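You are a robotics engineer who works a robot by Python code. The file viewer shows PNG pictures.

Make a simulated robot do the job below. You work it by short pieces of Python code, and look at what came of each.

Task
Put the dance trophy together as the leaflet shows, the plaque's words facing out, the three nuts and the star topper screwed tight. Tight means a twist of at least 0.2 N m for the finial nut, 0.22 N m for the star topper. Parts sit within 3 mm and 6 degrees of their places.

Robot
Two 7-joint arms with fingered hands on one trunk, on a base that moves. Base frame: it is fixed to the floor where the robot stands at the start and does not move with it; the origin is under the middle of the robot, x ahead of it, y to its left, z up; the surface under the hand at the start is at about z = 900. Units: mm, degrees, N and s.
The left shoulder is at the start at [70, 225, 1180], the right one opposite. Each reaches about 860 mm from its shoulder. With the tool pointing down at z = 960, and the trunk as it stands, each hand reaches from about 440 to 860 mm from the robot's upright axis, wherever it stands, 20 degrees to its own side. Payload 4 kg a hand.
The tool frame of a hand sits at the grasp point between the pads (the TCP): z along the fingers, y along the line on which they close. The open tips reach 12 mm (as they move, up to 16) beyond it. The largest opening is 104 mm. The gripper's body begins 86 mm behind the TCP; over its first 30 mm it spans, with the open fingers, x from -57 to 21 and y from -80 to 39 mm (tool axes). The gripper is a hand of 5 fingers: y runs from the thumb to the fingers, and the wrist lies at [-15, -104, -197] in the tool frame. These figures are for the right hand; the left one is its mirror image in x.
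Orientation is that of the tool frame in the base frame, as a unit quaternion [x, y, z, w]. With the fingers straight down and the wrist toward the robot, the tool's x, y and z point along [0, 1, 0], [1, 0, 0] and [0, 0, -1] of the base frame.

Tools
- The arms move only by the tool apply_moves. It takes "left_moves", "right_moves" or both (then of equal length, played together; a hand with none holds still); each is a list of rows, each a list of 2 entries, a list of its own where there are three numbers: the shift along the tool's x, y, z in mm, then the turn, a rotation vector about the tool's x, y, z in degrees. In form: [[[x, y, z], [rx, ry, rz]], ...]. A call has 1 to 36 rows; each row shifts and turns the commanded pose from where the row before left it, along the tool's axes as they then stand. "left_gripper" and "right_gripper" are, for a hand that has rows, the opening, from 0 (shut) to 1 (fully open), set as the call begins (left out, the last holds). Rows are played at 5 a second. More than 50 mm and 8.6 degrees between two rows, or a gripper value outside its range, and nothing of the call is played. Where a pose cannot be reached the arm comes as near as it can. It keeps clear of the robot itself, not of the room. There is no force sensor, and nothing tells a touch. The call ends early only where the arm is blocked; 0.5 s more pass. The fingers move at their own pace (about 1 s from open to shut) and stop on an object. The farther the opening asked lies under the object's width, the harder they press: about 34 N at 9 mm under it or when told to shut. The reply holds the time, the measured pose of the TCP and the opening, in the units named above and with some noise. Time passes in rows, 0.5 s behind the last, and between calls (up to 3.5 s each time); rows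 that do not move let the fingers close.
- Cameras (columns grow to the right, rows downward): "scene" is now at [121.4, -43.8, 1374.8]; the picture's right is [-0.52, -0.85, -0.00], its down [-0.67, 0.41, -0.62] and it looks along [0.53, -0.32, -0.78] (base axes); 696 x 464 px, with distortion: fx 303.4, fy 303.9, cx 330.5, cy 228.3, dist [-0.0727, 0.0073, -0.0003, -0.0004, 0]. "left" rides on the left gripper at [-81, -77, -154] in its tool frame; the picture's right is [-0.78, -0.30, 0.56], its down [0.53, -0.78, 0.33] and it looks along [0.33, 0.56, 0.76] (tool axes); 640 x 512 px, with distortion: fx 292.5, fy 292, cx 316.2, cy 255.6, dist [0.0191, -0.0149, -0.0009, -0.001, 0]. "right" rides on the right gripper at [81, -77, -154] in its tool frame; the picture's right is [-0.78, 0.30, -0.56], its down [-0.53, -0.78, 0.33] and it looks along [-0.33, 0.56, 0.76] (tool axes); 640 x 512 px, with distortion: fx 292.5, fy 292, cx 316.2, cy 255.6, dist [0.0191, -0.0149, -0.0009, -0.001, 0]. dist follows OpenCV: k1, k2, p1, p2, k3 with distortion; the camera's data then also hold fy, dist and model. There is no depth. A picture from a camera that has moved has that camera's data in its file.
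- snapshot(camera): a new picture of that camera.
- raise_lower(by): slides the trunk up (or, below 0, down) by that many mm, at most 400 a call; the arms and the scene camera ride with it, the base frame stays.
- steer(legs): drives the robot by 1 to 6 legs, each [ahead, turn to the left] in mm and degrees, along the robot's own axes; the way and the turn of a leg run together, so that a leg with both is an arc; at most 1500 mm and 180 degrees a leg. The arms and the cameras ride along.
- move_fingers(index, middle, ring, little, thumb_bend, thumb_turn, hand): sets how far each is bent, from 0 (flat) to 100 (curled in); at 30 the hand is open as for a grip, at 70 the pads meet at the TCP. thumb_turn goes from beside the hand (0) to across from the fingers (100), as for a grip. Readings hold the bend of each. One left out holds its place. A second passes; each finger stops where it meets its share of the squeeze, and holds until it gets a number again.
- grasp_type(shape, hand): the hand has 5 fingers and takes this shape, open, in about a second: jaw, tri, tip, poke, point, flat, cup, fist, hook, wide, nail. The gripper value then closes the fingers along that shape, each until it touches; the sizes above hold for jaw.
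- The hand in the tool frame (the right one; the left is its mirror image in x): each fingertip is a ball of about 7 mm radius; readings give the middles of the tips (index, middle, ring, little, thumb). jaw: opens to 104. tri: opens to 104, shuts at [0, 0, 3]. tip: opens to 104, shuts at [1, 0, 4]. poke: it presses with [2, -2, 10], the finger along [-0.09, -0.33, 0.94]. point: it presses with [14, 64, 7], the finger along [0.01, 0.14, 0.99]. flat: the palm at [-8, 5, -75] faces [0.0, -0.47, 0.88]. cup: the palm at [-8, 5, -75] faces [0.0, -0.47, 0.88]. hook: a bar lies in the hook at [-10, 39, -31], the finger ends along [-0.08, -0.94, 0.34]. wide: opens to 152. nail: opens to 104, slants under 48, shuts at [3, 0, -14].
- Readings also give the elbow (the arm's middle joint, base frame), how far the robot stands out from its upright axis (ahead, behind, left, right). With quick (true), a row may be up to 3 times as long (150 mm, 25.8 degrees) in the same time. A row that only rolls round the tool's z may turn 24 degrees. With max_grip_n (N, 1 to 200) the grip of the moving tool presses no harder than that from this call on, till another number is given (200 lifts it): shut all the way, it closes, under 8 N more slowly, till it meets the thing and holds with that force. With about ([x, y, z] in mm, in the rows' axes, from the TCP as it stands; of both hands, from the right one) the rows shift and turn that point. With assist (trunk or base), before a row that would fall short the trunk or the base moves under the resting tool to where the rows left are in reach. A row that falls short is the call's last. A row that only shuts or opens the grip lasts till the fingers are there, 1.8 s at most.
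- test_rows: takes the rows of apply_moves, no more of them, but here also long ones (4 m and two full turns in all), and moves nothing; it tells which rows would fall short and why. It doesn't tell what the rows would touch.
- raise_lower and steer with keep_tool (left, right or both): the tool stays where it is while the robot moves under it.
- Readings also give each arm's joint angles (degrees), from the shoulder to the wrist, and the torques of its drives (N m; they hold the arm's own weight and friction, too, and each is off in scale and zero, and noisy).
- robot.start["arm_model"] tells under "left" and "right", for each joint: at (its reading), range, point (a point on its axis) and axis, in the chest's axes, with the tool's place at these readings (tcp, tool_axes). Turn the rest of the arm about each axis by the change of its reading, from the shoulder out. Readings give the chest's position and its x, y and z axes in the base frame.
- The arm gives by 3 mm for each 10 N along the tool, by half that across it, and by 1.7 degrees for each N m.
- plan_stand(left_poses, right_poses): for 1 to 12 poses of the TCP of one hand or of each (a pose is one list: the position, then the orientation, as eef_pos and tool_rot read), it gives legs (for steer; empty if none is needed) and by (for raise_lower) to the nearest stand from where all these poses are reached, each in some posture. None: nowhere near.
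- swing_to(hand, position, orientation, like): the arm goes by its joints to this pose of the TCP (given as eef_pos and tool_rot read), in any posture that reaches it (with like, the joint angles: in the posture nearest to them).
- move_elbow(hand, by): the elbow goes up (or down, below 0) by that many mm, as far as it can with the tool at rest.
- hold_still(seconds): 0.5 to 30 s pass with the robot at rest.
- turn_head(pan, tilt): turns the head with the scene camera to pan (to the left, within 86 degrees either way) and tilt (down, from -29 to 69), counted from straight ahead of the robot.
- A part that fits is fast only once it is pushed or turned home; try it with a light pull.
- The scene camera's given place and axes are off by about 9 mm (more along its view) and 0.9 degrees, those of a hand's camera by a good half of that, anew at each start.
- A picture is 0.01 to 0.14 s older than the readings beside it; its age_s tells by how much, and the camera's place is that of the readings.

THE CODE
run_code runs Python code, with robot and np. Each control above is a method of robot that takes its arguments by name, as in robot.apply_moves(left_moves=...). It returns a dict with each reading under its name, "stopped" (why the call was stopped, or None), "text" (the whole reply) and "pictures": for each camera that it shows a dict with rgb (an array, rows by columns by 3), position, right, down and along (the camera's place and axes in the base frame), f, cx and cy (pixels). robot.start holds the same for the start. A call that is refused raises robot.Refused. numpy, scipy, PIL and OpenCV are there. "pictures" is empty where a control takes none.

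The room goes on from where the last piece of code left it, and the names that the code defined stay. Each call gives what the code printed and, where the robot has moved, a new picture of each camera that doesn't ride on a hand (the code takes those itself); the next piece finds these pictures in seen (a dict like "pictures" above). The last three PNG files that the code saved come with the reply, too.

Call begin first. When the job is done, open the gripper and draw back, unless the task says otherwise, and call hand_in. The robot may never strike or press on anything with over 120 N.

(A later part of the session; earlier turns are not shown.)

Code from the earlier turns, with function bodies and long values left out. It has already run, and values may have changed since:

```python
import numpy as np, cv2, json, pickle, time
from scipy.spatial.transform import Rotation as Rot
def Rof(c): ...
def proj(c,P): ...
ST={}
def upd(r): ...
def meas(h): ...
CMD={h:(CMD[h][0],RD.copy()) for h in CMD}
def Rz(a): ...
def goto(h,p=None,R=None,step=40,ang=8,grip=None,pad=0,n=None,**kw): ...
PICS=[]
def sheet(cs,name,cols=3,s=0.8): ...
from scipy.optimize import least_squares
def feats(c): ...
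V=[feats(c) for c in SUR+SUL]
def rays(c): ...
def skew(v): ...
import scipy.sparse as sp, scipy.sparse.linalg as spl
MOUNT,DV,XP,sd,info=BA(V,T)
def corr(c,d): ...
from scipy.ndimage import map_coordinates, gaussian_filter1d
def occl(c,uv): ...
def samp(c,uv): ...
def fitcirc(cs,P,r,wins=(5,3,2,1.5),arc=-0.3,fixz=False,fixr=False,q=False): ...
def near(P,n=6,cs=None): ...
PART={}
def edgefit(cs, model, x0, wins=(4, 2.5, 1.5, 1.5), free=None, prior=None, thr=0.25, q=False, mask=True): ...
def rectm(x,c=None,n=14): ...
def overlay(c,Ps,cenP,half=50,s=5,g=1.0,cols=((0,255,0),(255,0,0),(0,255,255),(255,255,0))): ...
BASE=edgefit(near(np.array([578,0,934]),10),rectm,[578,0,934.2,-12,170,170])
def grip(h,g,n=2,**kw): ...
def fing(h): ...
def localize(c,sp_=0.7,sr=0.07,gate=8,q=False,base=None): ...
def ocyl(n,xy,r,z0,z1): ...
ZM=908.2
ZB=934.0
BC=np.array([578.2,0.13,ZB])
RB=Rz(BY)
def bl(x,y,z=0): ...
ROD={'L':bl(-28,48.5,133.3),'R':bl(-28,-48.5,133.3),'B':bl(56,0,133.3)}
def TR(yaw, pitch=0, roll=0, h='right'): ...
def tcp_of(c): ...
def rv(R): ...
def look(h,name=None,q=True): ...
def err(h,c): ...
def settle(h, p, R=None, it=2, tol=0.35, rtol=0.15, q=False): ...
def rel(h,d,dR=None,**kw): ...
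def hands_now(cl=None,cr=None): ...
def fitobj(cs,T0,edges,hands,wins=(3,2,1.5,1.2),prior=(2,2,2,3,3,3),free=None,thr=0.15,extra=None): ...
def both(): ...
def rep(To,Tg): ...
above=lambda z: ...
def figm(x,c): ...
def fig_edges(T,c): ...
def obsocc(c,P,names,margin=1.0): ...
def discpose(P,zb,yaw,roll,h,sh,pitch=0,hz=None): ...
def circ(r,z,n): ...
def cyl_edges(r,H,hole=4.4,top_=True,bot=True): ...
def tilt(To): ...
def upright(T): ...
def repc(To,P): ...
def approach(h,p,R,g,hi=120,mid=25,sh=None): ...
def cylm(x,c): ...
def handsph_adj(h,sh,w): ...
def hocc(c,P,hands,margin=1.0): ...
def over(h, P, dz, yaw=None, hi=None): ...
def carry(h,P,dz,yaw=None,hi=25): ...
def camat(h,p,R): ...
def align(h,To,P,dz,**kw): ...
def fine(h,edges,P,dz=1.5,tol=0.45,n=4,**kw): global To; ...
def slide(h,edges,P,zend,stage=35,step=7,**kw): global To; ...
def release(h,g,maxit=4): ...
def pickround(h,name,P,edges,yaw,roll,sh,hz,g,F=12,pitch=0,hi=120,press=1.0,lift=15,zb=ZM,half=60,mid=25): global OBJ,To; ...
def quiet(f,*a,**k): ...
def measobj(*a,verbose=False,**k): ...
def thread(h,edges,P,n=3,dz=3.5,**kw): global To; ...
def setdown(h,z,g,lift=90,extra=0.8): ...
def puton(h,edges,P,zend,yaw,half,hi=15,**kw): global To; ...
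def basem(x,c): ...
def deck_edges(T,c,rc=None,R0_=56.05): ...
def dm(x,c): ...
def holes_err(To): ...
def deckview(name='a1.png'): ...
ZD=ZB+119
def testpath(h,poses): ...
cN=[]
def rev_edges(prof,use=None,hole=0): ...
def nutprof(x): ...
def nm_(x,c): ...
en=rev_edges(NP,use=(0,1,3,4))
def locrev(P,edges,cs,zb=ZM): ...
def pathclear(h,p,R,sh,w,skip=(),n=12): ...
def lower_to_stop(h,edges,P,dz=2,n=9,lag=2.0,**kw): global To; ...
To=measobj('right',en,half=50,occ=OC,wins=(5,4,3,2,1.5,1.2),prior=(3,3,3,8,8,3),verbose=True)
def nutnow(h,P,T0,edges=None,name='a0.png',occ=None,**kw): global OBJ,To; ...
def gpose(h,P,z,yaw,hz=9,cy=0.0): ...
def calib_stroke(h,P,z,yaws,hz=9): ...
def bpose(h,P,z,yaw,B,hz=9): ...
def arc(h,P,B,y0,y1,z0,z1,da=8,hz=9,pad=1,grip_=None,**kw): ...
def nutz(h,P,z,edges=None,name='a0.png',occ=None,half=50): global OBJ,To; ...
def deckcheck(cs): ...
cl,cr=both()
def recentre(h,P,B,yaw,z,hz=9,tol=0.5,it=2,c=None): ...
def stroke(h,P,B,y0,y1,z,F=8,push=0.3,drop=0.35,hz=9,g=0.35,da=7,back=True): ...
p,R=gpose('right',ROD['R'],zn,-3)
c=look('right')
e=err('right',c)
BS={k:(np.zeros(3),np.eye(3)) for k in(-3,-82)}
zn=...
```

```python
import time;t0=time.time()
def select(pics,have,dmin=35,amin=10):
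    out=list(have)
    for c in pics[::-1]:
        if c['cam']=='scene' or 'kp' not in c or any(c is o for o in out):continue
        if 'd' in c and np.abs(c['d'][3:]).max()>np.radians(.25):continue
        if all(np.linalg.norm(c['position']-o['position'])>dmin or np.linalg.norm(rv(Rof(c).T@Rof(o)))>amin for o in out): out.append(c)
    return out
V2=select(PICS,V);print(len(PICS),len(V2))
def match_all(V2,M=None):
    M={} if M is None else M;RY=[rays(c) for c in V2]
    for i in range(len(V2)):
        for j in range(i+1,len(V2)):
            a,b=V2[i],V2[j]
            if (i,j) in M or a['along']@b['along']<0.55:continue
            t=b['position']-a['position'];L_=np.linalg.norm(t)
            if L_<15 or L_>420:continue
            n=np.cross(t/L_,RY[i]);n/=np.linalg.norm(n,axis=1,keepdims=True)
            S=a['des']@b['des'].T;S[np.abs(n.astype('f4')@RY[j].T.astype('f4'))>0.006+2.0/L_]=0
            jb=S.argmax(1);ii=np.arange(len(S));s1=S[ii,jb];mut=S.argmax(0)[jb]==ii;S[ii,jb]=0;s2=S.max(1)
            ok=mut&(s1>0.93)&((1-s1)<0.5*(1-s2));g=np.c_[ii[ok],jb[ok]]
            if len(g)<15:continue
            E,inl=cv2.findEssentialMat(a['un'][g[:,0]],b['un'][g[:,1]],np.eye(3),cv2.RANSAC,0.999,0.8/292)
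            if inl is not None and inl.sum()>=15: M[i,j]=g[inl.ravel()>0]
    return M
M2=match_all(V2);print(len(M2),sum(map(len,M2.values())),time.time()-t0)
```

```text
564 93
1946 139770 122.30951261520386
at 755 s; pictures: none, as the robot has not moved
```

```python
t0=time.time()
def make_tracks2(V,M,minlen=3):
    # greedy merging that refuses two features of one picture in a track
    tr={};own={}
    for (i,j),g in sorted(M.items(),key=lambda kv:-len(kv[1])):
        for a,b in g:
            x,y=(i,int(a)),(j,int(b));tx,ty=own.get(x),own.get(y)
            if tx is None: tx=own[x]=len(own)+1;tr[tx]={i:int(a)}
            if ty is None: ty=own[y]=len(own)+1;tr[ty]={j:int(b)}
            if tx==ty or set(tr[tx])&set(tr[ty]):continue
            if len(tr[tx])<len(tr[ty]):tx,ty=ty,tx
            for k,v in tr.pop(ty).items(): tr[tx][k]=v;own[k,v]=tx
    return [list(t.items()) for t in tr.values() if len(t)>=minlen]
T2=make_tracks2(V2,M2,4)
def prune(V,T,thr):
    RY=[rays(c) for c in V];C=np.array([c['position'] for c in V]);out=[];XS=[]
    for t in T:
        t=list(t)
        while len(t)>=3:
            d=np.array([RY[i][k] for i,k in t]);Cc=C[[i for i,k in t]];Mx=np.eye(3)-d[:,:,None]*d[:,None,:]
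            P=np.linalg.solve(Mx.sum(0)+1e-9*np.eye(3),np.einsum('nij,nj->i',Mx,Cc));w=1/((P-Cc)**2).sum(1);w/=w.max()
            P=np.linalg.solve((Mx*w[:,None,None]).sum(0)+1e-9*np.eye(3),np.einsum('n,nij,nj->i',w,Mx,Cc))
            v=P-Cc;v/=np.linalg.norm(v,axis=1,keepdims=True);e=np.linalg.norm(v-d,axis=1)*292
            if e.max()<thr:
                if (d@d.T).min()<np.cos(np.radians(5)): out.append(t);XS.append(P)
                break
            t.pop(int(e.argmax()))
    return out,np.array(XS)
T3,_=prune(V2,T2,1.5);print(len(T2),len(T3),sum(map(len,T3)),time.time()-t0)
RAW=[]
for c in V2:
    d=dict(c);d['position']=c['raw'][0];d['right'],d['down'],d['along']=c['raw'][1].T;RAW.append(d)
def BA2(V,X0,T,m,dv,iters=8,sp_=0.7,sr=0.07):
    nv=len(V);hid=np.array([c['cam']=='right' for c in V]).astype(int)
    C0=np.array([c['raw'][0] for c in V]);Rn=np.array([c['raw'][1] for c in V]);X=X0.copy();m=m.copy();dv=dv.copy()
    vi=np.array([i for t in T for i,k in t]);pi=np.repeat(np.arange(len(T)),[len(t) for t in T]);uv=np.array([V[i]['un'][k] for t in T for i,k in t]);no=len(vi);nc=12+6*nv
    for it in range(iters):
        tot=m[hid]+dv;Rc=Rn@Rot.from_rotvec(tot[:,3:]).as_matrix();Cc=C0+np.einsum('nij,nj->ni',Rn,tot[:,:3])
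        Q=np.einsum('nji,nj->ni',Rc[vi],X[pi]-Cc[vi]);res=(Q[:,:2]/Q[:,2:]-uv)*292;e=np.linalg.norm(res,axis=1);w=1/np.sqrt(1+(e/0.4)**2)/0.4
        Jq=np.zeros((no,2,3));Jq[:,0,0]=Jq[:,1,1]=292/Q[:,2];Jq[:,:,2]=-292*Q[:,:2]/Q[:,2:]**2;Jq*=w[:,None,None]
        JX=Jq@Rc[vi].transpose(0,2,1);Jc=np.concatenate([-JX@Rn[vi],Jq@skew(Q)],2);rr=np.arange(2*no).reshape(no,2,1)
        def mk(J,c0,n): k=J.shape[2];return sp.csr_matrix((J.ravel(),(np.broadcast_to(rr,J.shape).ravel(),np.broadcast_to(c0[:,None,None]+np.arange(k),J.shape).ravel())),shape=(2*no,n))
        A=mk(Jc,hid[vi]*6,nc)+mk(Jc,12+vi*6,nc);Bm=mk(JX,pi*3,3*len(X));r=(res*w[:,None]).ravel()
        pw=np.r_[np.tile(np.r_[[1/5.]*3,[1/np.radians(.6)]*3],2),np.tile(np.r_[[1/sp_]*3,[1/np.radians(sr)]*3],nv)];pr=np.r_[m.ravel(),dv.ravel()]
        Hb=np.zeros((len(X),3,3));np.add.at(Hb,pi,JX.transpose(0,2,1)@JX);Hi=sp.block_diag(list(np.linalg.inv(Hb+1e-6*np.eye(3))),format='csr')
        W=A.T@Bm;S=(A.T@A).toarray()+np.diag(pw**2)-(W@Hi@W.T).toarray();gb=Bm.T@r;g=A.T@r+pw**2*pr-W@(Hi@gb)
        d=-np.linalg.solve(S,g);X+=-(Hi@(gb+W.T@d)).reshape(-1,3);m+=d[:12].reshape(2,6);dv+=d[12:].reshape(nv,6)
    print('med',np.median(e),'sd',np.sqrt(np.diag(np.linalg.inv(S)))[:12]*np.tile(k6,2));return m,dv,X
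k6=np.r_[1,1,1,[180/np.pi]*3]
def cur_d(c):
    C,R=c['raw'];return np.r_[R.T@(c['position']-C),Rot.from_matrix(R.T@Rof(c)).as_rotvec()]
T3,X3=prune(V2,T2,1.5)
dv0=np.array([cur_d(c)-MOUNT[int(c['cam']=='right')] for c in V2])
m2,dv2,X3=BA2(V2,X3,T3,MOUNT,dv0)
print(MOUNT*k6);print(m2*k6);print((dv2*k6).std(0));print(time.time()-t0)
```

```text
5385 4013 32618 2.8913302421569824
med 0.2141327914108226 sd [0.25 0.22 0.33 0.02 0.02 0.02 0.22 0.2  0.3  0.02 0.02 0.02]
[[ 3.61  4.15 -2.08 -0.16 -0.04  0.26]
 [ 0.43 -1.71  4.83  0.13  0.04  0.06]]
[[ 3.67  3.67 -1.91 -0.15 -0.07  0.27]
 [ 0.5  -1.19  5.45  0.13  0.06  0.15]]
[0.6  0.87 0.75 0.05 0.06 0.06]
7.848980903625488
at 755 s; pictures: none, as the robot has not moved
```

```python
MOUNT=m2
for c,d in zip(V2,dv2): corr(c,MOUNT[int(c['cam']=='right')]+d)
T4,X4=prune(V2,T2,0.8)
D_=[];I_=[]
for n,t in enumerate(T4):
    for i,k in (t if len(t)<=8 else [t[j] for j in np.linspace(0,len(t)-1,8).astype(int)]): D_.append(V2[i]['des'][k]);I_.append(n)
MAP=(X4,np.array(D_),np.array(I_));print(len(X4),len(D_))
from scipy.spatial import cKDTree
def localize(c,sp_=0.8,sr=0.07,gate=7,q=False,base=None):
    feats(c);X,D,I=MAP
    h=c['cam'];m0=base if base is not None else (MOUNT[int(h=='right')] if h!='scene' else np.zeros(6))
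    corr(c,m0)
    Q=(X-c['position'])@Rof(c);un=Q[:,:2]/np.maximum(Q[:,2:],1);un[Q[:,2]<50]=1e3
    pr=cKDTree(c['un']).sparse_distance_matrix(cKDTree(un[I]),gate/292,output_type='ndarray');a,b=pr['i'],pr['j']
    s=np.einsum('ij,ij->i',c['des'][a],D[b]);o=np.argsort(-s);o=o[s[o]>0.92];o=o[np.unique(a[o],return_index=True)[1]]
    P=X[I[b[o]]];u=c['un'][a[o]];C,R=c['raw'];sg=np.r_[[sp_]*3,[np.radians(sr)]*3]
    def res(d):
        t=m0+d*sg;Q=(P-(C+R@t[:3]))@(R@Rot.from_rotvec(t[3:]).as_matrix());return ((Q[:,:2]/Q[:,2:]-u)*292).ravel()
    d=np.zeros(6)
    for sc in(3,1,0.5,0.35,0.3):
        w=1/np.sqrt(1+np.repeat(np.linalg.norm(res(d).reshape(-1,2),axis=1)/sc,2)**2)
        s=least_squares(lambda d:np.r_[res(d)*w/0.35,d],d);d=s.x
    e=np.linalg.norm(res(d).reshape(-1,2),axis=1);sd=np.sqrt(np.diag(np.linalg.inv(s.jac.T@s.jac)))*sg
    corr(c,m0+d*sg);c['d']=d*sg
    if not q:print('loc',h,'inl',(e<0.7).sum(),'/',len(e),'d',d*sg*k6,'sd',sd[:3])
    return c
for c in V: c.pop('vis',None)
B2=edgefit(near(np.array([578,0,934]),12),rectm,BASE);print('base',B2-BASE)
for k in 'RLB': print(fitcirc(near(ROD[k],12),ROD[k],3.0,wins=(1.5,1,1),arc=-0.2)[0]-ROD[k])
for c in(cl,cr): localize(c);c['tool']=tcp_of(c)
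To,x=fitobj([cr,cl],(np.r_[ROD['R'][:2],ZD+1.5],np.eye(3)),en,hands_now(cl,cr),prior=(1,1,3,2,2,1));repc(To,np.r_[ROD['R'][:2],ZD])
TDK=deckcheck([cl,cr])
```

```text
3940 23361
  views 12 n 608 med px 0.1 base [ 0.73 -0.27 -0.34 -0.08  0.    0.02]
  n views 12 med 0.19 [ 0.61 -0.24 -0.4 ]
  n views 12 med 0.11 [ 0.78 -0.23 -0.38]
  n views 12 med 0.11 [ 0.91 -0.4  -0.36]
loc left inl 105 / 124 d [ 0.54 -2.69  1.16 -0.06 -0.01 -0.06] sd [0.15 0.15 0.28]
loc right inl 265 / 382 d [ 0.18  2.19  0.6  -0.01  0.01  0.01] sd [0.12 0.11 0.14]
  views 2 n 231 med px 0.29 sd [0.12 0.16 0.12 0.43 0.32 1.33]
  off [ 0.64 -0.24  0.86] tilt [-0.01  0.04]
  views 2 n 461 med px 0.21 sd [0.06 0.05 0.08 0.04 0.06 0.07]
obj err [ 0.54  0.96 -0.77] rot [ 0.2  -0.01 -0.15]
  views 2 n 116 med px 0.18 base [-1.4   0.61  0.   -0.07  0.    0.  ]
at 755 s; pictures: none, as the robot has not moved
```

```python
dG=np.array([0.75,-0.28,-0.37]);BC=BC+dG;ZB+=dG[2];ZM+=dG[2];BY=-12.28;RB=Rz(BY);BASE=B2.copy();ZD=ZB+118.7
ROD={'L':bl(-28,48.5,133.3),'R':bl(-28,-48.5,133.3),'B':bl(56,0,133.3)}
for k in PART: PART[k]=PART[k]+dG
zn=To[0][2]
for i in range(4):
    stroke('right',ROD['R'],BS,-3,-82,zn,hz=9.8)
    zn=nutz('right',ROD['R'],zn-0.33);repc(To,np.r_[ROD['R'][:2],ZD])
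    if zn-ZD<0.3:break
print(ST['robot x, y, heading'],ST['right_joint angles'])
```

```text
start [-0.76  0.58 -0.51] end [ 0.24 -0.97 -0.93] w 16.0 16.6 tips dx [-0.8  0.   1.1] lag 0.83 tq [-1.22, -0.71, 0.21]
  off [-0.15 -0.1   1.15] tilt [0.09 0.37]
  start [-0.54  0.43  0.29] end [-1.66  1.11 -0.91] w 18.4 17.4 tips dx [-0.2 -0.6 -2.1] lag 0.8 tq [-0.85, -1.34, 0.19]
  off [-0.23 -0.18  0.89] tilt [ 0.4  -0.09]
  start [-0.09  0.07 -0.33] end [-1.72  2.03 -1.48] w 18.0 18.7 tips dx [0.  0.  0.1] lag 0.69 tq [-1.29, -0.52, 0.3]
  off [-0.05  0.01  0.85] tilt [0.12 0.56]
  start [-0.06 -0.62 -0.92] end [-0.3 -0.1 -1.1] w 15.5 16.1 tips dx [ 0.   0.  -1.7] lag 0.98 tq [-1.1, -0.65, 0.22]
  off [-0.21  0.34  0.58] tilt [ 0.47 -0.33]
[0.1, 0.4, 0.0] [118.9, 23.2, -109.6, 106.8, 75.4, -72.5, 89.9]
at 798 s; pictures: scene, a0.png
```

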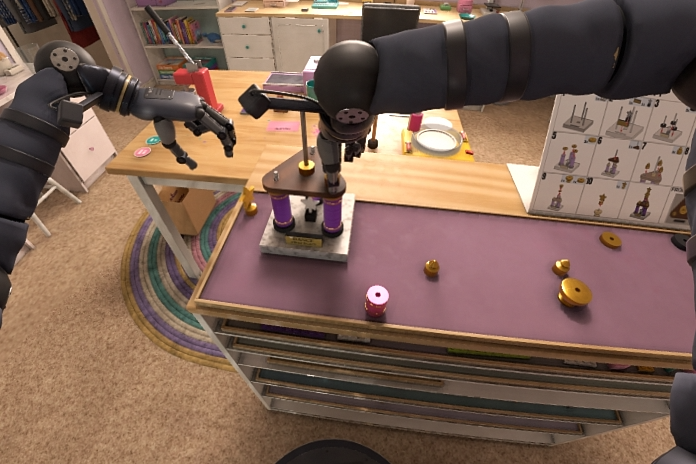

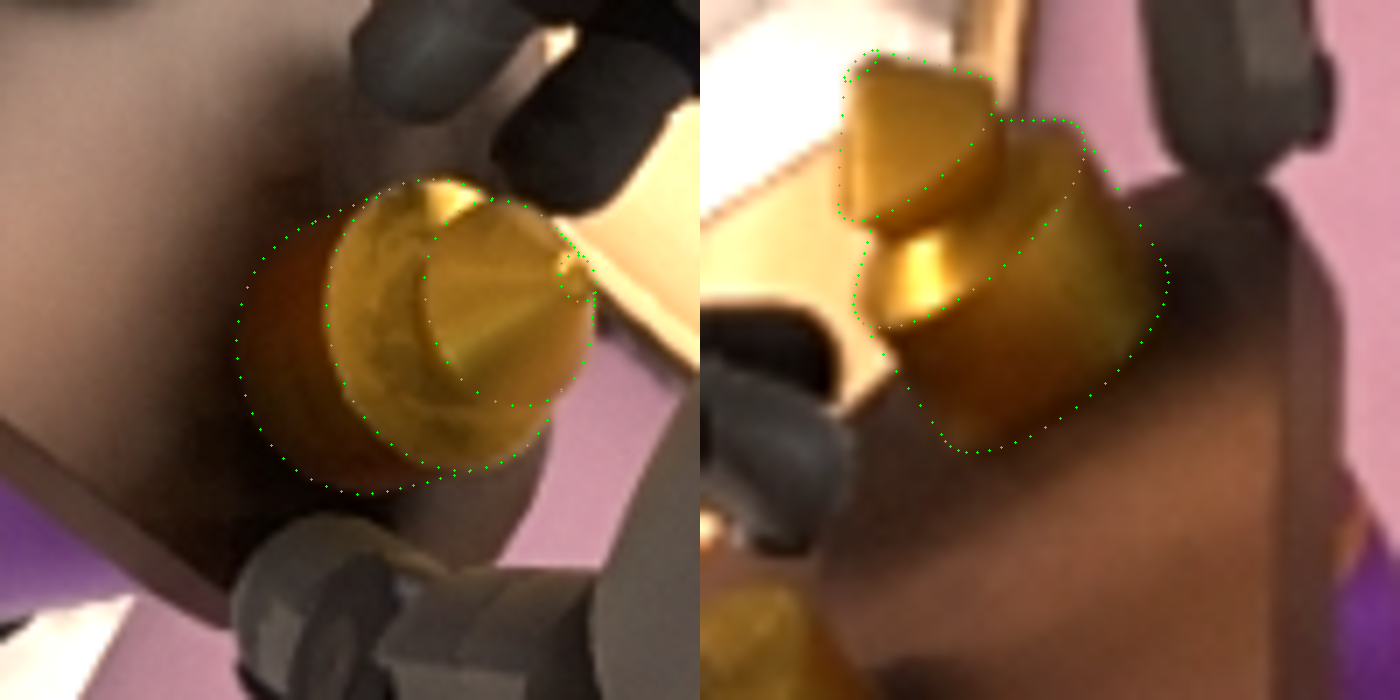

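```python
AM=robot.start['arm_model']
def jac(h):
    m=AM[h];q=np.array(ST[h+'_joint angles']);Rw=np.eye(3);tw=np.zeros(3);ax=[];pt=[]
    for i in range(7):
        a=Rw@np.array(m['axis'][i]);p=Rw@np.array(m['point'][i])+tw;ax.append(a);pt.append(p)
        Ri=Rot.from_rotvec(a/np.linalg.norm(a)*np.radians(q[i]-m['at'][i])).as_matrix();Rw=Ri@Rw;tw=Ri@(tw-p)+p
    tcp=Rw@np.array(m['tcp'])+tw;ax=np.array(ax);pt=np.array(pt)
    return np.c_[np.cross(ax,(tcp-pt)/1000),ax],tcp+np.array(ST['chest position'])
def tqavg(h,n=3):
    T_=[ST[h+'_joint torques']]
    for i in range(n-1): upd(robot.hold_still(seconds=0.5));T_.append(ST[h+'_joint torques'])
    return np.mean(T_,0),np.std(T_,0)
def probe(h,P,B,y0,y1,z,F,n=6,hz=9.8,g=0.35,drop=0.0,back=True,avg=2):
    recentre(h,P,B,y0,z,hz)
    if F: grip(h,0,7,max_grip_n=F)
    f0=np.array(ST[h+'_fingertips']);c=look(h);l0=err(h,c)[1][2];L_=[];print('  F',F,'w',ST[h+'_gripper_width'])
    ys=np.linspace(y0,y1,n+1)
    for i in range(n):
        r=arc(h,P,B,ys[i],ys[i+1],z-drop*i/n,z-drop*(i+1)/n,da=4,hz=hz);tq,sd=tqavg(h,avg);c=look(h);f=np.array(ST[h+'_fingertips'])
        e=c['tool'][0]-gpose(h,P,z,ys[i+1],hz)[0];L_.append(dict(tq=tq,J=jac(h)[0],lag=err(h,c)[1][2]-l0,c=c))
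        print('  yaw %.0f'%ys[i+1],'lag %.2f'%L_[-1]['lag'],'e',e,'w',ST[h+'_gripper_width'],'dx',(f-f0)[[0,1,4],0],'tq',tq)
        if r['stopped']: raise RuntimeError
    if back:
        if F: quiet(release,h,g)
        arc(h,P,B,y1,y0,z+0.8,z+0.8,hz=hz,pad=2)
    return L_
print(jac('right')[1],meas('right')[0])
L0_=probe('right',ROD['R'],BS,-3,-75,zn+0.5,0)
for i in range(2):
    L1=probe('right',ROD['R'],BS,-3,-75,zn,8,drop=0.3)
    zn=nutz('right',ROD['R'],zn-0.2);repc(To,np.r_[ROD['R'][:2],ZD])
```

```text
[ 542.69  -37.63 1067.21] [ 542.5  -37.8 1067.7]
  F 0 w 33.8
  yaw -15 lag -0.12 e [ 0.21 -0.14  0.32] w 33.8 dx [0. 0. 0.] tq [12.71  2.35  4.86 -4.77 -1.06 -0.23  0.13]
  yaw -27 lag -0.37 e [-0.03 -0.96  0.7 ] w 33.8 dx [0. 0. 0.] tq [13.07  3.23  4.43 -4.9  -1.04 -0.42  0.17]
  yaw -39 lag 0.11 e [ 0.61 -0.85  0.23] w 33.8 dx [0. 0. 0.] tq [13.41  3.83  4.33 -4.91 -1.03 -0.52  0.16]
  yaw -51 lag -0.03 e [ 0.09 -0.93  0.53] w 33.8 dx [0. 0. 0.] tq [14.14  3.96  4.   -5.02 -0.92 -0.64  0.21]
  yaw -63 lag 0.14 e [ 0.47 -1.02  0.03] w 33.8 dx [0. 0. 0.] tq [13.72  4.14  3.9  -4.91 -0.88 -0.75  0.14]
  yaw -75 lag -0.07 e [ 0.22 -1.25 -1.16] w 33.8 dx [0. 0. 0.] tq [14.11  3.98  3.75 -5.27 -0.85 -0.74  0.13]
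  F 8 w 15.8
  yaw -15 lag 0.35 e [-0.21  0.59 -0.07] w 15.2 dx [-0.1  0.  -0.1] tq [13.23  3.02  5.13 -4.96 -1.21 -0.27  0.2 ]
  yaw -27 lag 0.30 e [-0.15  0.35 -0.05] w 15.0 dx [-0.1  0.   0. ] tq [12.99  3.12  4.38 -5.09 -1.08 -0.26  0.17]
  yaw -39 lag 0.22 e [ 0.18  1.   -0.36] w 15.4 dx [-0.1  0.   0. ] tq [13.54  3.5   4.5  -5.03 -1.06 -0.49  0.15]
  yaw -51 lag 0.34 e [ 0.05  0.03 -0.77] w 15.8 dx [-0.1  0.   0. ] tq [13.42  3.97  3.92 -5.05 -0.89 -0.52  0.17]
  yaw -63 lag 0.24 e [ 0.12 -0.01 -0.77] w 15.8 dx [-0.1  0.  -0.9] tq [13.85  4.38  3.91 -5.09 -0.96 -0.61  0.23]
  yaw -75 lag 0.33 e [-0.07 -0.16 -0.78] w 15.8 dx [-0.1  0.  -1.2] tq [13.99  4.46  3.34 -5.13 -0.91 -0.78  0.21]
  off [-0.04  0.07  0.32] tilt [ 0.04 -0.1 ]
  F 8 w 14.5
  yaw -15 lag 0.01 e [0.35 0.22 0.33] w 14.7 dx [ 0.   1.1 -0.5] tq [12.59  2.62  4.58 -4.46 -0.9  -0.22  0.19]
  yaw -27 lag 0.21 e [ 0.27 -0.81  0.24] w 15.2 dx [0.  1.1 0.8] tq [12.68  3.17  4.34 -4.85 -0.95 -0.36  0.14]
  yaw -39 lag 0.03 e [0.34 0.52 0.39] w 14.1 dx [0.  0.1 0. ] tq [13.21  3.8   3.75 -4.67 -0.88 -0.52  0.17]
  yaw -51 lag 0.18 e [-0.06 -0.81 -0.2 ] w 14.9 dx [-1.4 -0.2 -0.6] tq [13.32  4.24  4.06 -5.1  -0.86 -0.54  0.27]
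  yaw -63 lag -0.32 e [ 1.9  -0.05 -0.59] w 14.5 dx [-2.1 -0.4  2.6] tq [13.45  4.63  3.54 -4.02 -0.14 -1.33  0.04]
  yaw -75 lag -0.06 e [ 2.5  -0.03 -0.73] w 13.3 dx [-2.4 -0.2 -0.6] tq [13.25  4.32  3.63 -4.21  0.07 -1.44  0.11]
  off [-0.13  0.08  0.39] tilt [0.08 0.46]
at 845 s; pictures: scene, a0.png
```

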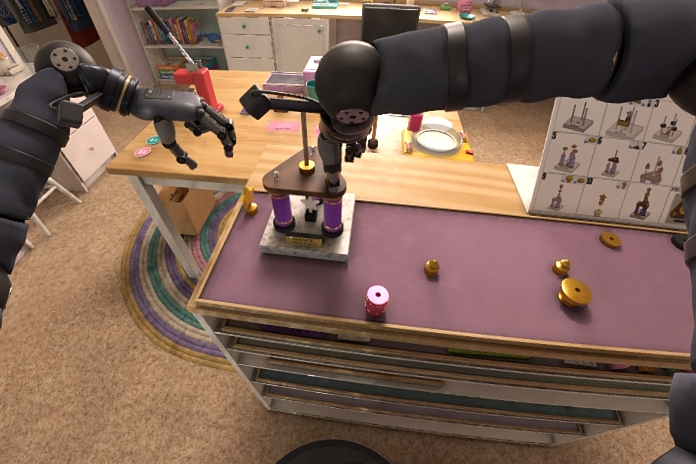

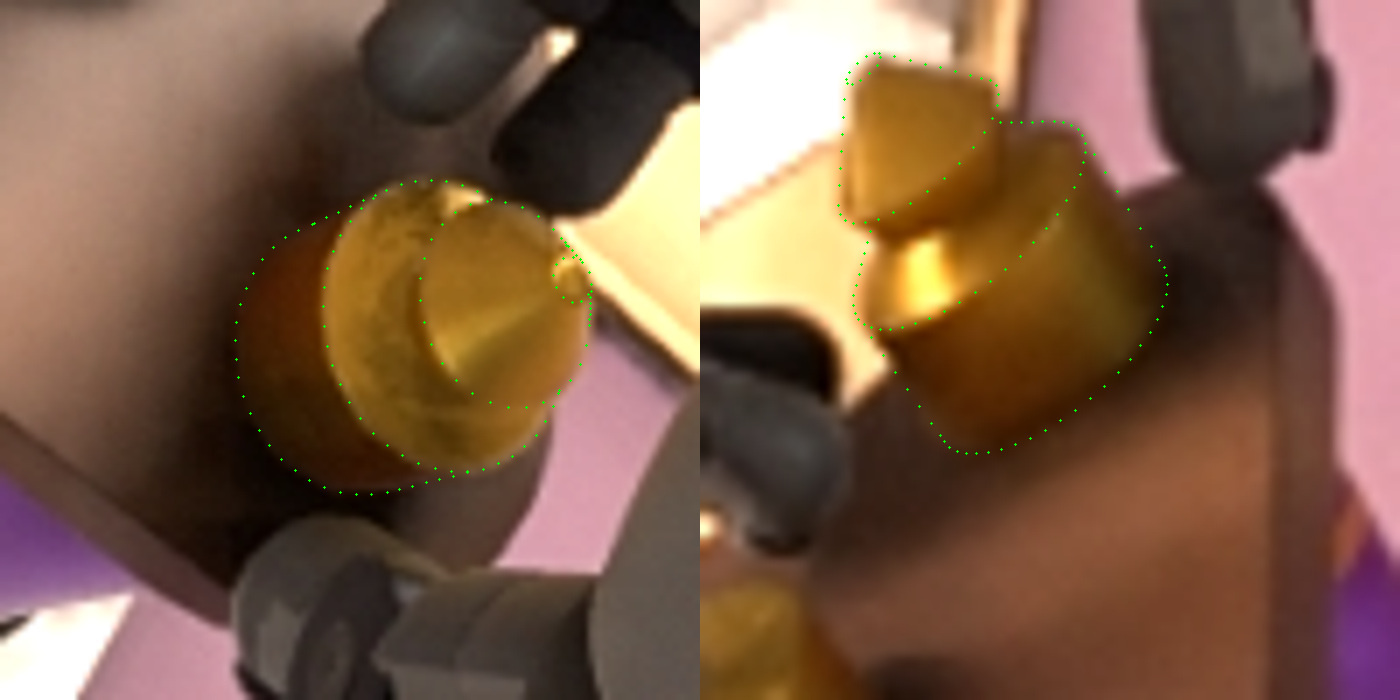

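```python
SG=np.array([0.35,0.35,0.35,0.2,0.08,0.08,0.04])
def wrench(La,Lb):
    out=[]
    for a,b in zip(La,Lb):
        A=np.vstack([a['J']/SG[:,None],np.diag([1/15,1/15,1/15,1/0.12,1/0.12,1/2.])]);y=np.r_[(a['tq']-b['tq'])/SG,np.zeros(6)]
        w=np.linalg.lstsq(A,y,rcond=None)[0];sd=np.sqrt(np.diag(np.linalg.inv(A.T@A)));out.append(w)
        print('   force',w[:3],'moment',w[3:],'sd Mz %.2f'%sd[5])
    return np.array(out)
wrench(L1,L0_)
L2=probe('right',ROD['R'],BS,-3,-39,zn,16,n=3,avg=3,back=False);wrench(L2,L0_)
cl=look('left');cr=L2[-1]['c']
sheet([overlay(c,[],np.r_[ROD['R'][:2],ZD+10],h_,350/h_,1.5) for c,h_ in((cr,55),(cl,35))],'a1.png',2,1)
```

```text
force [-0.66 -0.17 -0.41] moment [ 0.06 -0.02 -0.05] sd Mz 0.07
   force [ 0.11  0.06 -0.68] moment [0.01 0.03 0.04] sd Mz 0.07
   force [-0.3  -0.2  -0.93] moment [ 0.02 -0.01 -0.02] sd Mz 0.07
   force [ 0.61  0.09 -1.26] moment [ 0.03  0.03 -0.07] sd Mz 0.07
   force [-3.73 -1.89 -0.  ] moment [ 0.08  0.01 -0.05] sd Mz 0.07
   force [-4.66 -1.75 -0.61] moment [ 0.06 -0.   -0.17] sd Mz 0.07
  F 16 w 17.7
  yaw -15 lag 0.09 e [-0.38  0.07  0.27] w 17.2 dx [ 0.   0.5 -1.6] tq [13.37  3.48  4.81 -5.45 -1.5  -0.27  0.33]
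  yaw -27 lag 0.05 e [-0.43  0.08  0.44] w 17.1 dx [ 0.   1.2 -0.4] tq [13.48  3.58  4.74 -5.2  -1.23 -0.3   0.35]
  yaw -39 lag 0.01 e [0.87 0.6  0.19] w 15.7 dx [-0.8  0.   4.1] tq [13.66  3.68  4.   -5.63 -1.23 -0.7   0.26]
   force [ 1.77 -0.42  0.71] moment [ 0.09 -0.05 -0.13] sd Mz 0.07
   force [0.75 0.6  0.57] moment [ 0.05 -0.03 -0.12] sd Mz 0.07
   force [ 1.26 -0.13  0.31] moment [-0.09  0.05 -0.16] sd Mz 0.07
at 855 s; pictures: scene, a1.png
```

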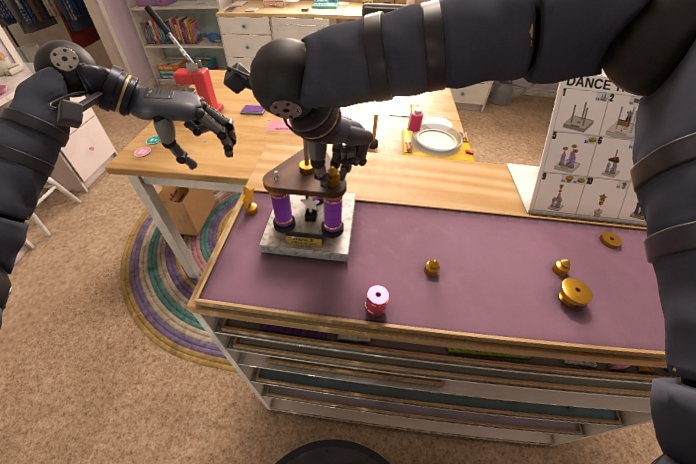

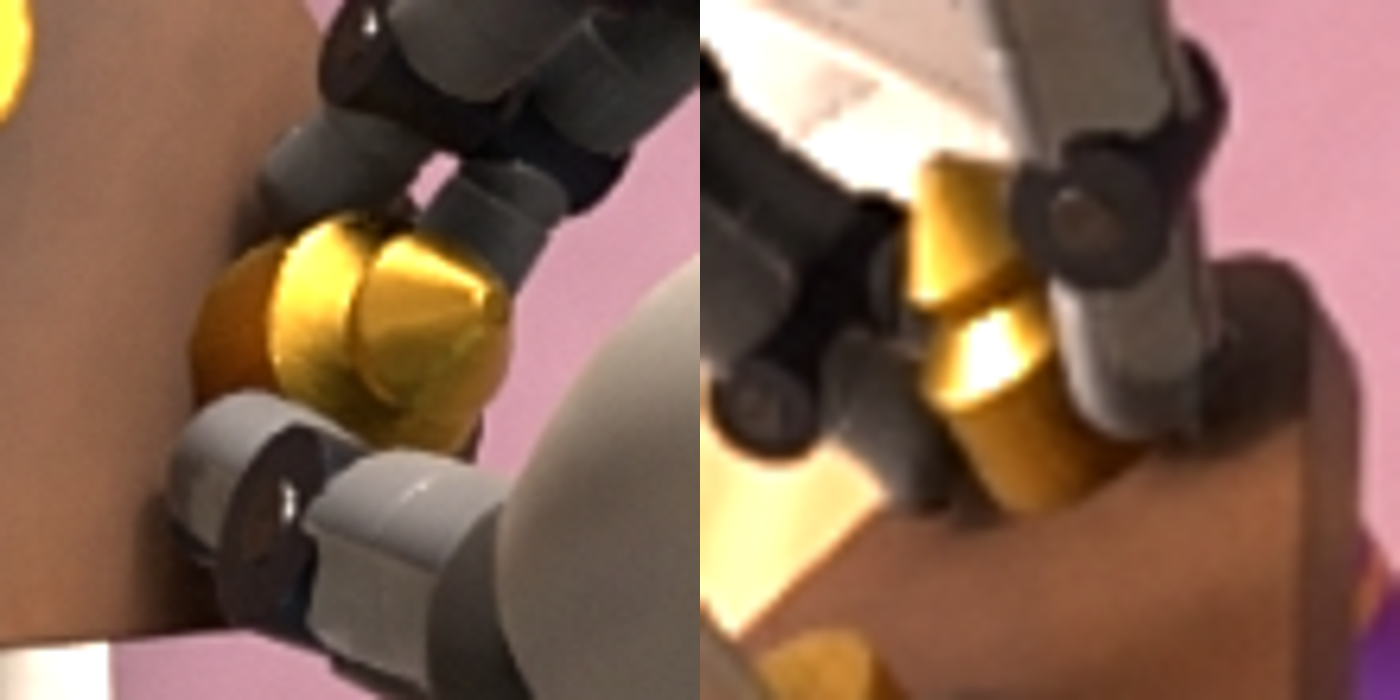

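```python
quiet(release,'right',0.35);arc('right',ROD['R'],BS,-39,-3,zn+0.8,zn+0.8,hz=9.8,pad=2)
L3=probe('right',ROD['R'],BS,-3,-51,zn,34,n=4,avg=3,back=False);wrench(L3,L0_);fing('right')
cl=look('left');cr=L3[-1]['c']
sheet([overlay(c,[],np.r_[ROD['R'][:2],ZD+10],h_,250/h_,1.5) for c,h_ in((L3[0]['c'],55),(cr,55),(cl,35))],'a1.png',3,1)
```

```text
F 34 w 14.0
  yaw -15 lag 0.10 e [-0.92  1.6   0.16] w 12.8 dx [ 2.  -3.1 -1.2] tq [14.78  4.99  4.26 -6.57 -1.87 -1.26  0.22]
  yaw -27 lag -0.07 e [-1.84 -2.75  0.11] w 14.0 dx [-4.7 -1.8  2.6] tq [14.18  3.58  4.71 -6.51 -2.01 -0.08  0.46]
  yaw -39 lag -0.63 e [-4.1  -4.7  -0.27] w 11.3 dx [ 1.7 -0.9 -0.5] tq [15.45  2.85  6.52 -7.33 -2.82  1.58  0.58]
  yaw -51 lag -0.43 e [-4.98 -3.73 -0.63] w 10.5 dx [ 2.8 -0.2 -2.8] tq [15.51  2.79  6.36 -8.04 -3.06  1.9   0.68]
   force [ 2.38 -4.51  3.55] moment [ 0.04  0.01 -0.16] sd Mz 0.07
   force [4.71 1.51 0.88] moment [-0.01 -0.02 -0.14] sd Mz 0.07
   force [9.16 7.77 1.42] moment [0.06 0.   0.08] sd Mz 0.07
   force [12.08  8.87  0.27] moment [0.02 0.05 0.05] sd Mz 0.07
tri w 10.5 [63.0, 72.0, 100.0, 100.0, 65.0, 100.0] [[9.1, 16.4, 4.3], [-8.4, 3.6, 1.0], [-26.1, -4.2, -65.1], [-37.1, -6.0, -69.6], [-3.8, -9.6, 1.2]]
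at 871 s; pictures: scene, a1.png
```

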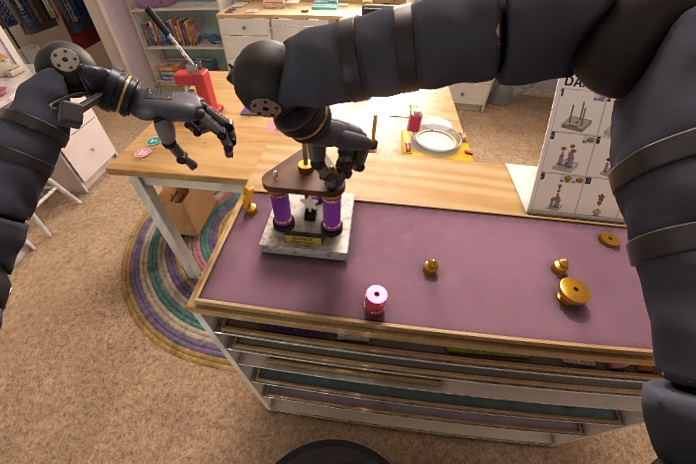

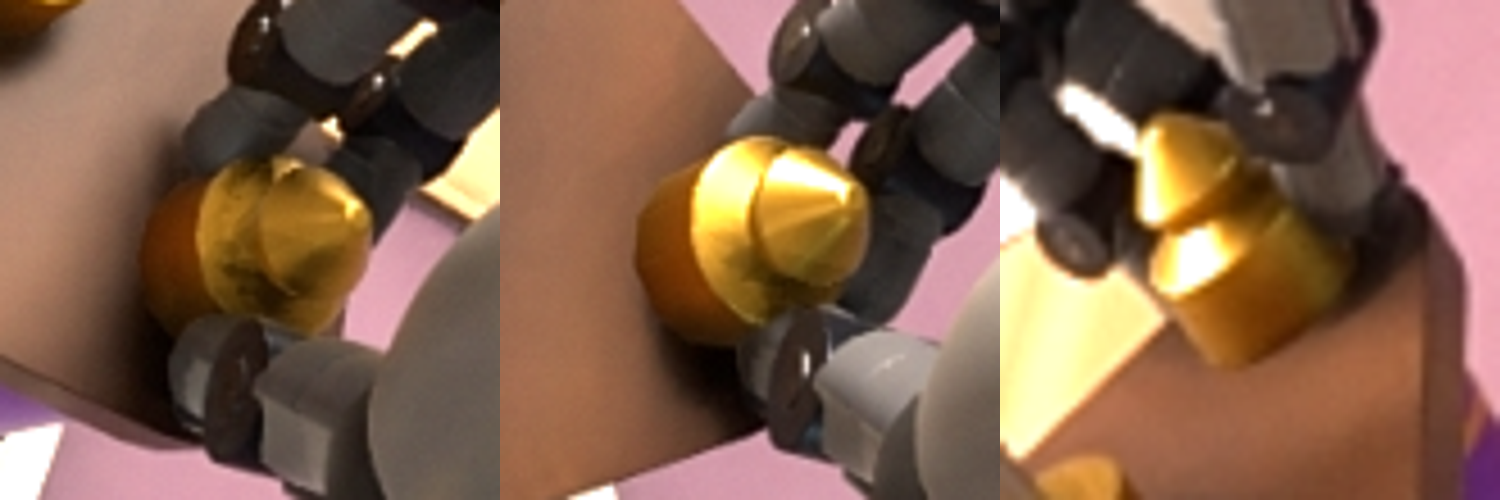

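```python
release('right',0.35);arc('right',ROD['R'],BS,-51,-3,zn+0.8,zn+0.8,hz=9.8,pad=2)
zn=nutz('right',ROD['R'],zn);repc(To,np.r_[ROD['R'][:2],ZD]);TDK=deckcheck([cl,cr])
def unwrap(c,P,prof,z0,s=4):
    prof=np.array(prof,float);pts=[]
    for a,b in zip(prof[:-1],prof[1:]):
        n=int(np.linalg.norm(b-a)*8);pts+=list(a+(b-a)*np.linspace(0,1,n)[:,None])
    pts=np.array(pts)[::-1];th=np.radians(np.arange(0,360,1/s))
    W=np.stack([P[0]+pts[:,0,None]*np.cos(th),P[1]+pts[:,0,None]*np.sin(th),z0+pts[:,1,None]+0*th],-1)
    uv=proj(c,W.reshape(-1,3)).reshape(len(pts),len(th),2).astype('f4');return cv2.remap(c['rgb'],uv[...,0],uv[...,1],cv2.INTER_CUBIC)
sheet([overlay(cr,[],To[0]+[0,0,17],32,11,1.6),overlay(cN[0],[],PART['nut1'],36,10,1.6)],'a1.png',2,1)
def harm(c,P,r,z,arcs=None):
    th=np.radians(np.arange(0,360,2.));d=np.c_[np.cos(th),np.sin(th),0*th];t=np.arange(-1.5,1.51,0.05)
    uv=proj(c,(np.r_[P[:2],z]+d[:,None,:]*(r+t)[None,:,None]).reshape(-1,3)).reshape(len(th),len(t),2)
    I=samp(c,uv);G=np.linalg.norm(gaussian_filter1d(I,6,axis=1,order=1,mode='nearest'),axis=2);k=G.argmax(1);ok=(k>2)&(k<len(t)-3);w=G.max(1)*ok
    return th,t[k],w
import matplotlib;matplotlib.use('Agg');import matplotlib.pyplot as plt
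fig,ax=plt.subplots(3,1,figsize=(14,8))
for a,(c,P,z) in zip(ax,((cr,To[0],To[0][2]),(cN[0],PART['nut1']-dG,ZM+.37),(cN[2],PART['nut1']-dG,ZM+.37))):
    for r,dz in((12.85,0),(12.85,15.8),(8.8,24.7)):
        th,e,w=harm(c,P,r,z+dz);a.scatter(np.degrees(th),e,s=w*20,label=str(dz))
    a.grid();a.legend()
plt.savefig('a0.png')
```

```text
tri w 36.8 [56.0, 56.0, 95.0, 96.0, 56.0, 100.0] [[9.0, 24.5, 3.7], [-8.5, 25.3, 3.1], [-24.3, -6.7, -55.7], [-36.6, -7.8, -62.6], [-0.2, -25.4, 2.9]]
  off [ 0.63 -0.05  0.31] tilt [-0.41  0.04]
  views 2 n 448 med px 0.23 sd [0.06 0.05 0.09 0.05 0.07 0.07]
obj err [0.39 1.36 0.45] rot [ 0.31 -0.21  0.1 ]
  views 2 n 109 med px 0.23 base [-1.84  0.75  0.    0.22  0.    0.  ]
Traceback (most recent call last):
  File "code99", line 17, in <module>
    import matplotlib;matplotlib.use('Agg');import matplotlib.pyplot as plt
    ^^^^^^^^^^^^^^^^^
ModuleNotFoundError: No module named 'matplotlib'
at 874 s; pictures: scene, a0.png, a1.png
```

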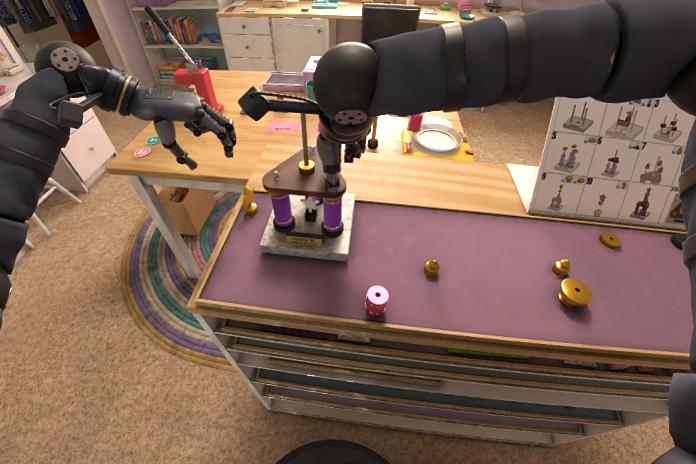

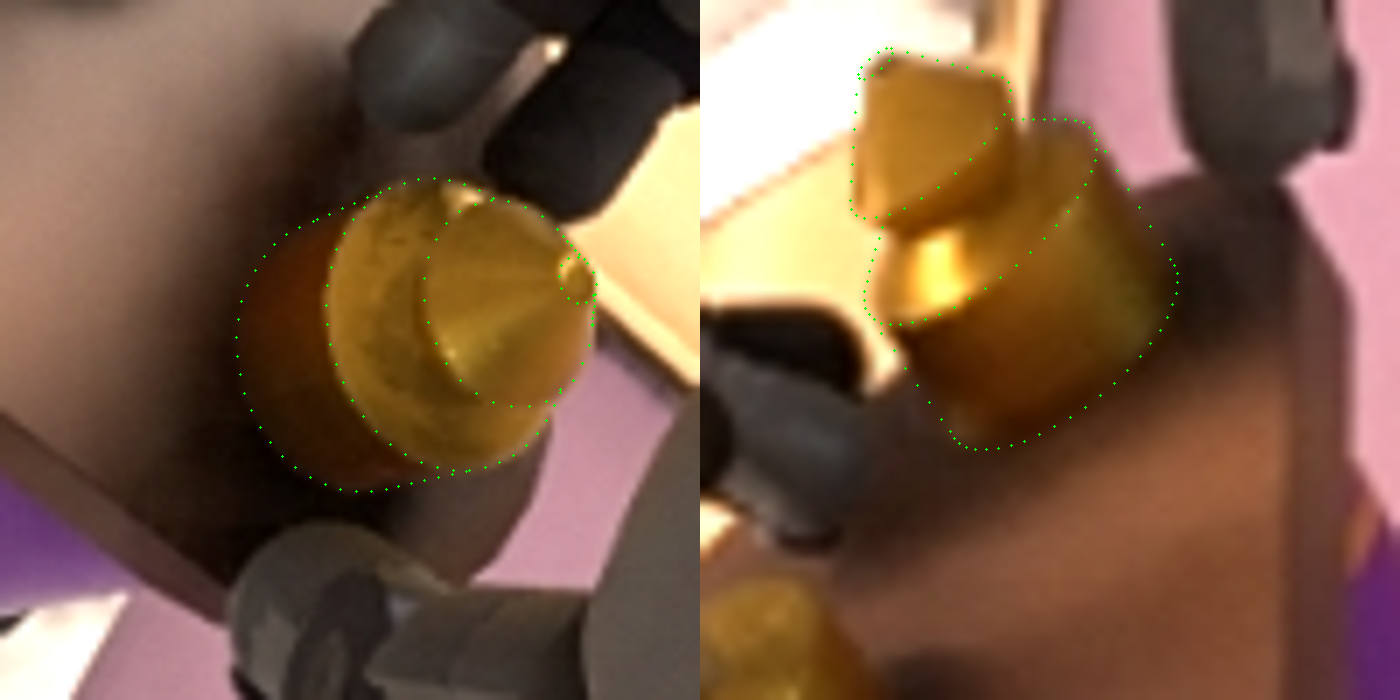

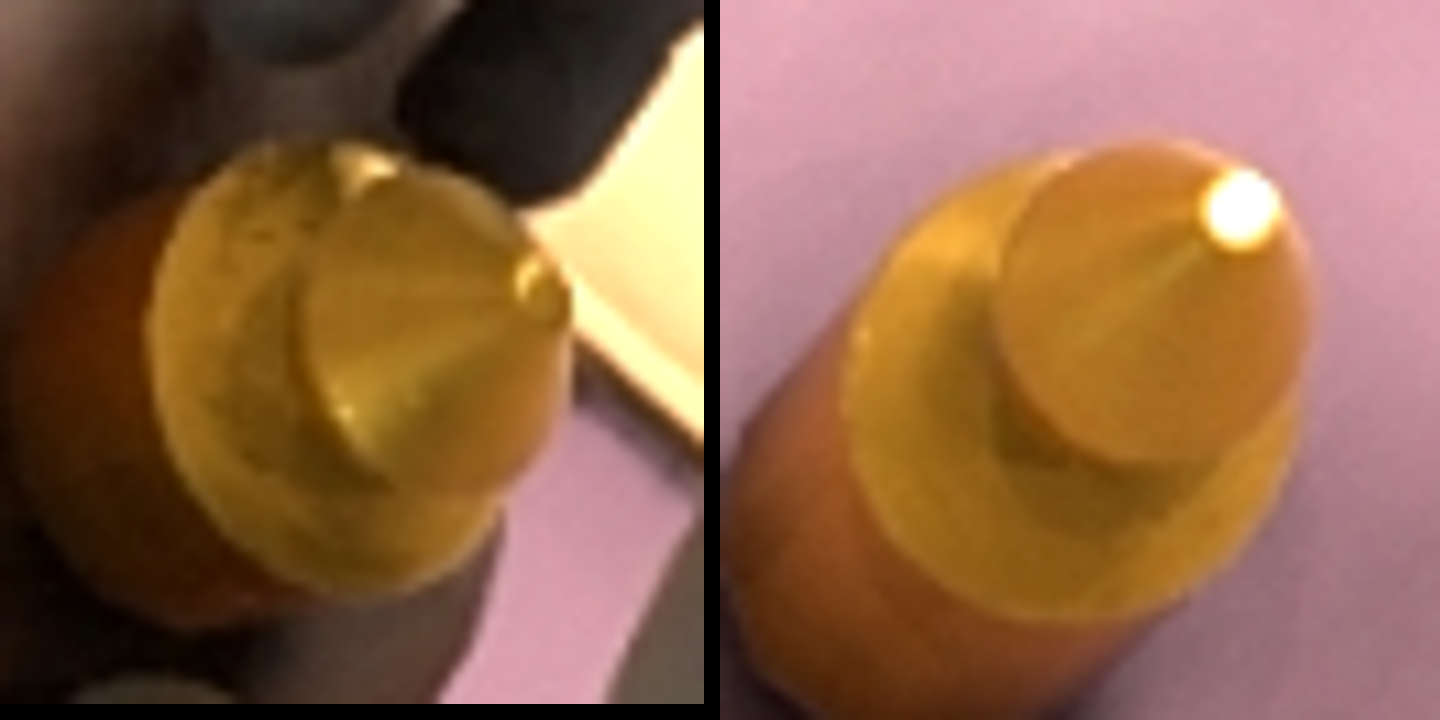

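```python
def spectrum(c,P,z0,rings=((12.85,0),(12.85,15.8),(8.8,24.7)),ns=(6,8,10,12,14,16,18,20,24,28,32)):
    T_=(np.r_[P[:2],z0],np.eye(3));out=[]
    for r,dz in rings:
        th,e,w=harm(c,P,r,z0+dz);w=np.minimum(w,np.percentile(w,70))
        a=c['position']-T_[0];az=np.arctan2(a[1],a[0]);w=w*(np.cos(th-az)>(0.15 if dz==0 else -0.3))
        row=[]
        for n in ns:
            A=np.c_[np.cos(n*th),np.sin(n*th),np.ones_like(th),np.cos(th),np.sin(th),np.cos(2*th),np.sin(2*th)];ww=w.copy()
            for it in range(4):
                x=np.linalg.lstsq(A*ww[:,None],e*ww,rcond=None)[0];ww=w/np.sqrt(1+((A@x-e)/0.2)**2)
            row.append('%d:%.2f/%3.0f'%(n,np.hypot(*x[:2]),np.degrees(np.arctan2(x[1],x[0]))%360/n))
        print(dz,' '.join(row))
for c in cN: spectrum(c,PART['nut1']-dG,ZM+.37);print()
spectrum(cr,To[0],To[0][2])
```

```text
0 6:0.23/  9 8:0.36/ 37 10:0.17/ 13 12:0.05/ 10 14:0.16/ 13 16:0.06/ 19 18:0.04/  1 20:0.07/  1 24:0.05/ 15 28:0.04/ 11 32:0.02/ 11
15.8 6:0.08/ 41 8:0.06/  7 10:0.04/ 25 12:0.10/ 12 14:0.05/ 22 16:0.03/  6 18:0.01/ 12 20:0.06/  0 24:0.02/  0 28:0.03/  2 32:0.01/ 11
24.7 6:0.06/ 11 8:0.05/  7 10:0.02/  8 12:0.04/ 13 14:0.03/  1 16:0.01/  9 18:0.02/ 19 20:0.04/  0 24:0.02/  1 28:0.02/  5 32:0.02/  5

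0 6:0.54/ 12 8:0.38/ 33 10:0.33/ 15 12:0.42/  2 14:0.28/ 14 16:0.22/  3 18:0.12/  7 20:0.09/ 11 24:0.09/ 15 28:0.13/ 12 32:0.08/  4
15.8 6:0.30/ 44 8:0.23/  6 10:0.18/ 19 12:0.08/  3 14:0.07/ 23 16:0.09/  9 18:0.03/  4 20:0.07/ 15 24:0.03/ 12 28:0.04/  4 32:0.03/  3
24.7 6:0.19/  1 8:0.11/ 24 10:0.07/ 35 12:0.04/ 12 14:0.05/ 15 16:0.07/  1 18:0.03/ 12 20:0.05/ 15 24:0.03/  8 28:0.01/  7 32:0.01/  2

0 6:0.31/ 59 8:0.27/ 29 10:0.32/ 20 12:0.05/  2 14:0.19/ 13 16:0.17/  1 18:0.03/  6 20:0.03/ 13 24:0.08/  8 28:0.06/  7 32:0.01/ 10
15.8 6:0.15/ 53 8:0.09/ 21 10:0.02/ 23 12:0.03/  9 14:0.02/  5 16:0.03/  3 18:0.02/  3 20:0.04/ 16 24:0.02/ 14 28:0.03/  1 32:0.03/  1
24.7 6:0.01/ 58 8:0.03/ 44 10:0.05/ 34 12:0.04/ 29 14:0.01/  2 16:0.03/ 16 18:0.04/ 14 20:0.05/ 13 24:0.05/  2 28:0.02/  4 32:0.02/ 10

0 6:0.03/ 59 8:0.03/ 42 10:0.07/ 18 12:0.12/ 16 14:0.08/ 13 16:0.09/ 11 18:0.07/ 11 20:0.01/ 11 24:0.03/  6 28:0.04/  3 32:0.01/ 11
15.8 6:0.02/ 22 8:0.01/  6 10:0.05/ 34 12:0.07/ 14 14:0.03/ 25 16:0.03/  3 18:0.05/ 10 20:0.09/ 18 24:0.02/  3 28:0.03/  7 32:0.02/  3
24.7 6:0.04/ 50 8:0.15/ 33 10:0.03/ 31 12:0.10/  8 14:0.10/ 10 16:0.01/  8 18:0.02/  6 20:0.07/ 14 24:0.05/  3 28:0.03/  8 32:0.03/  2
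at 874 s; pictures: none, as the robot has not moved
```

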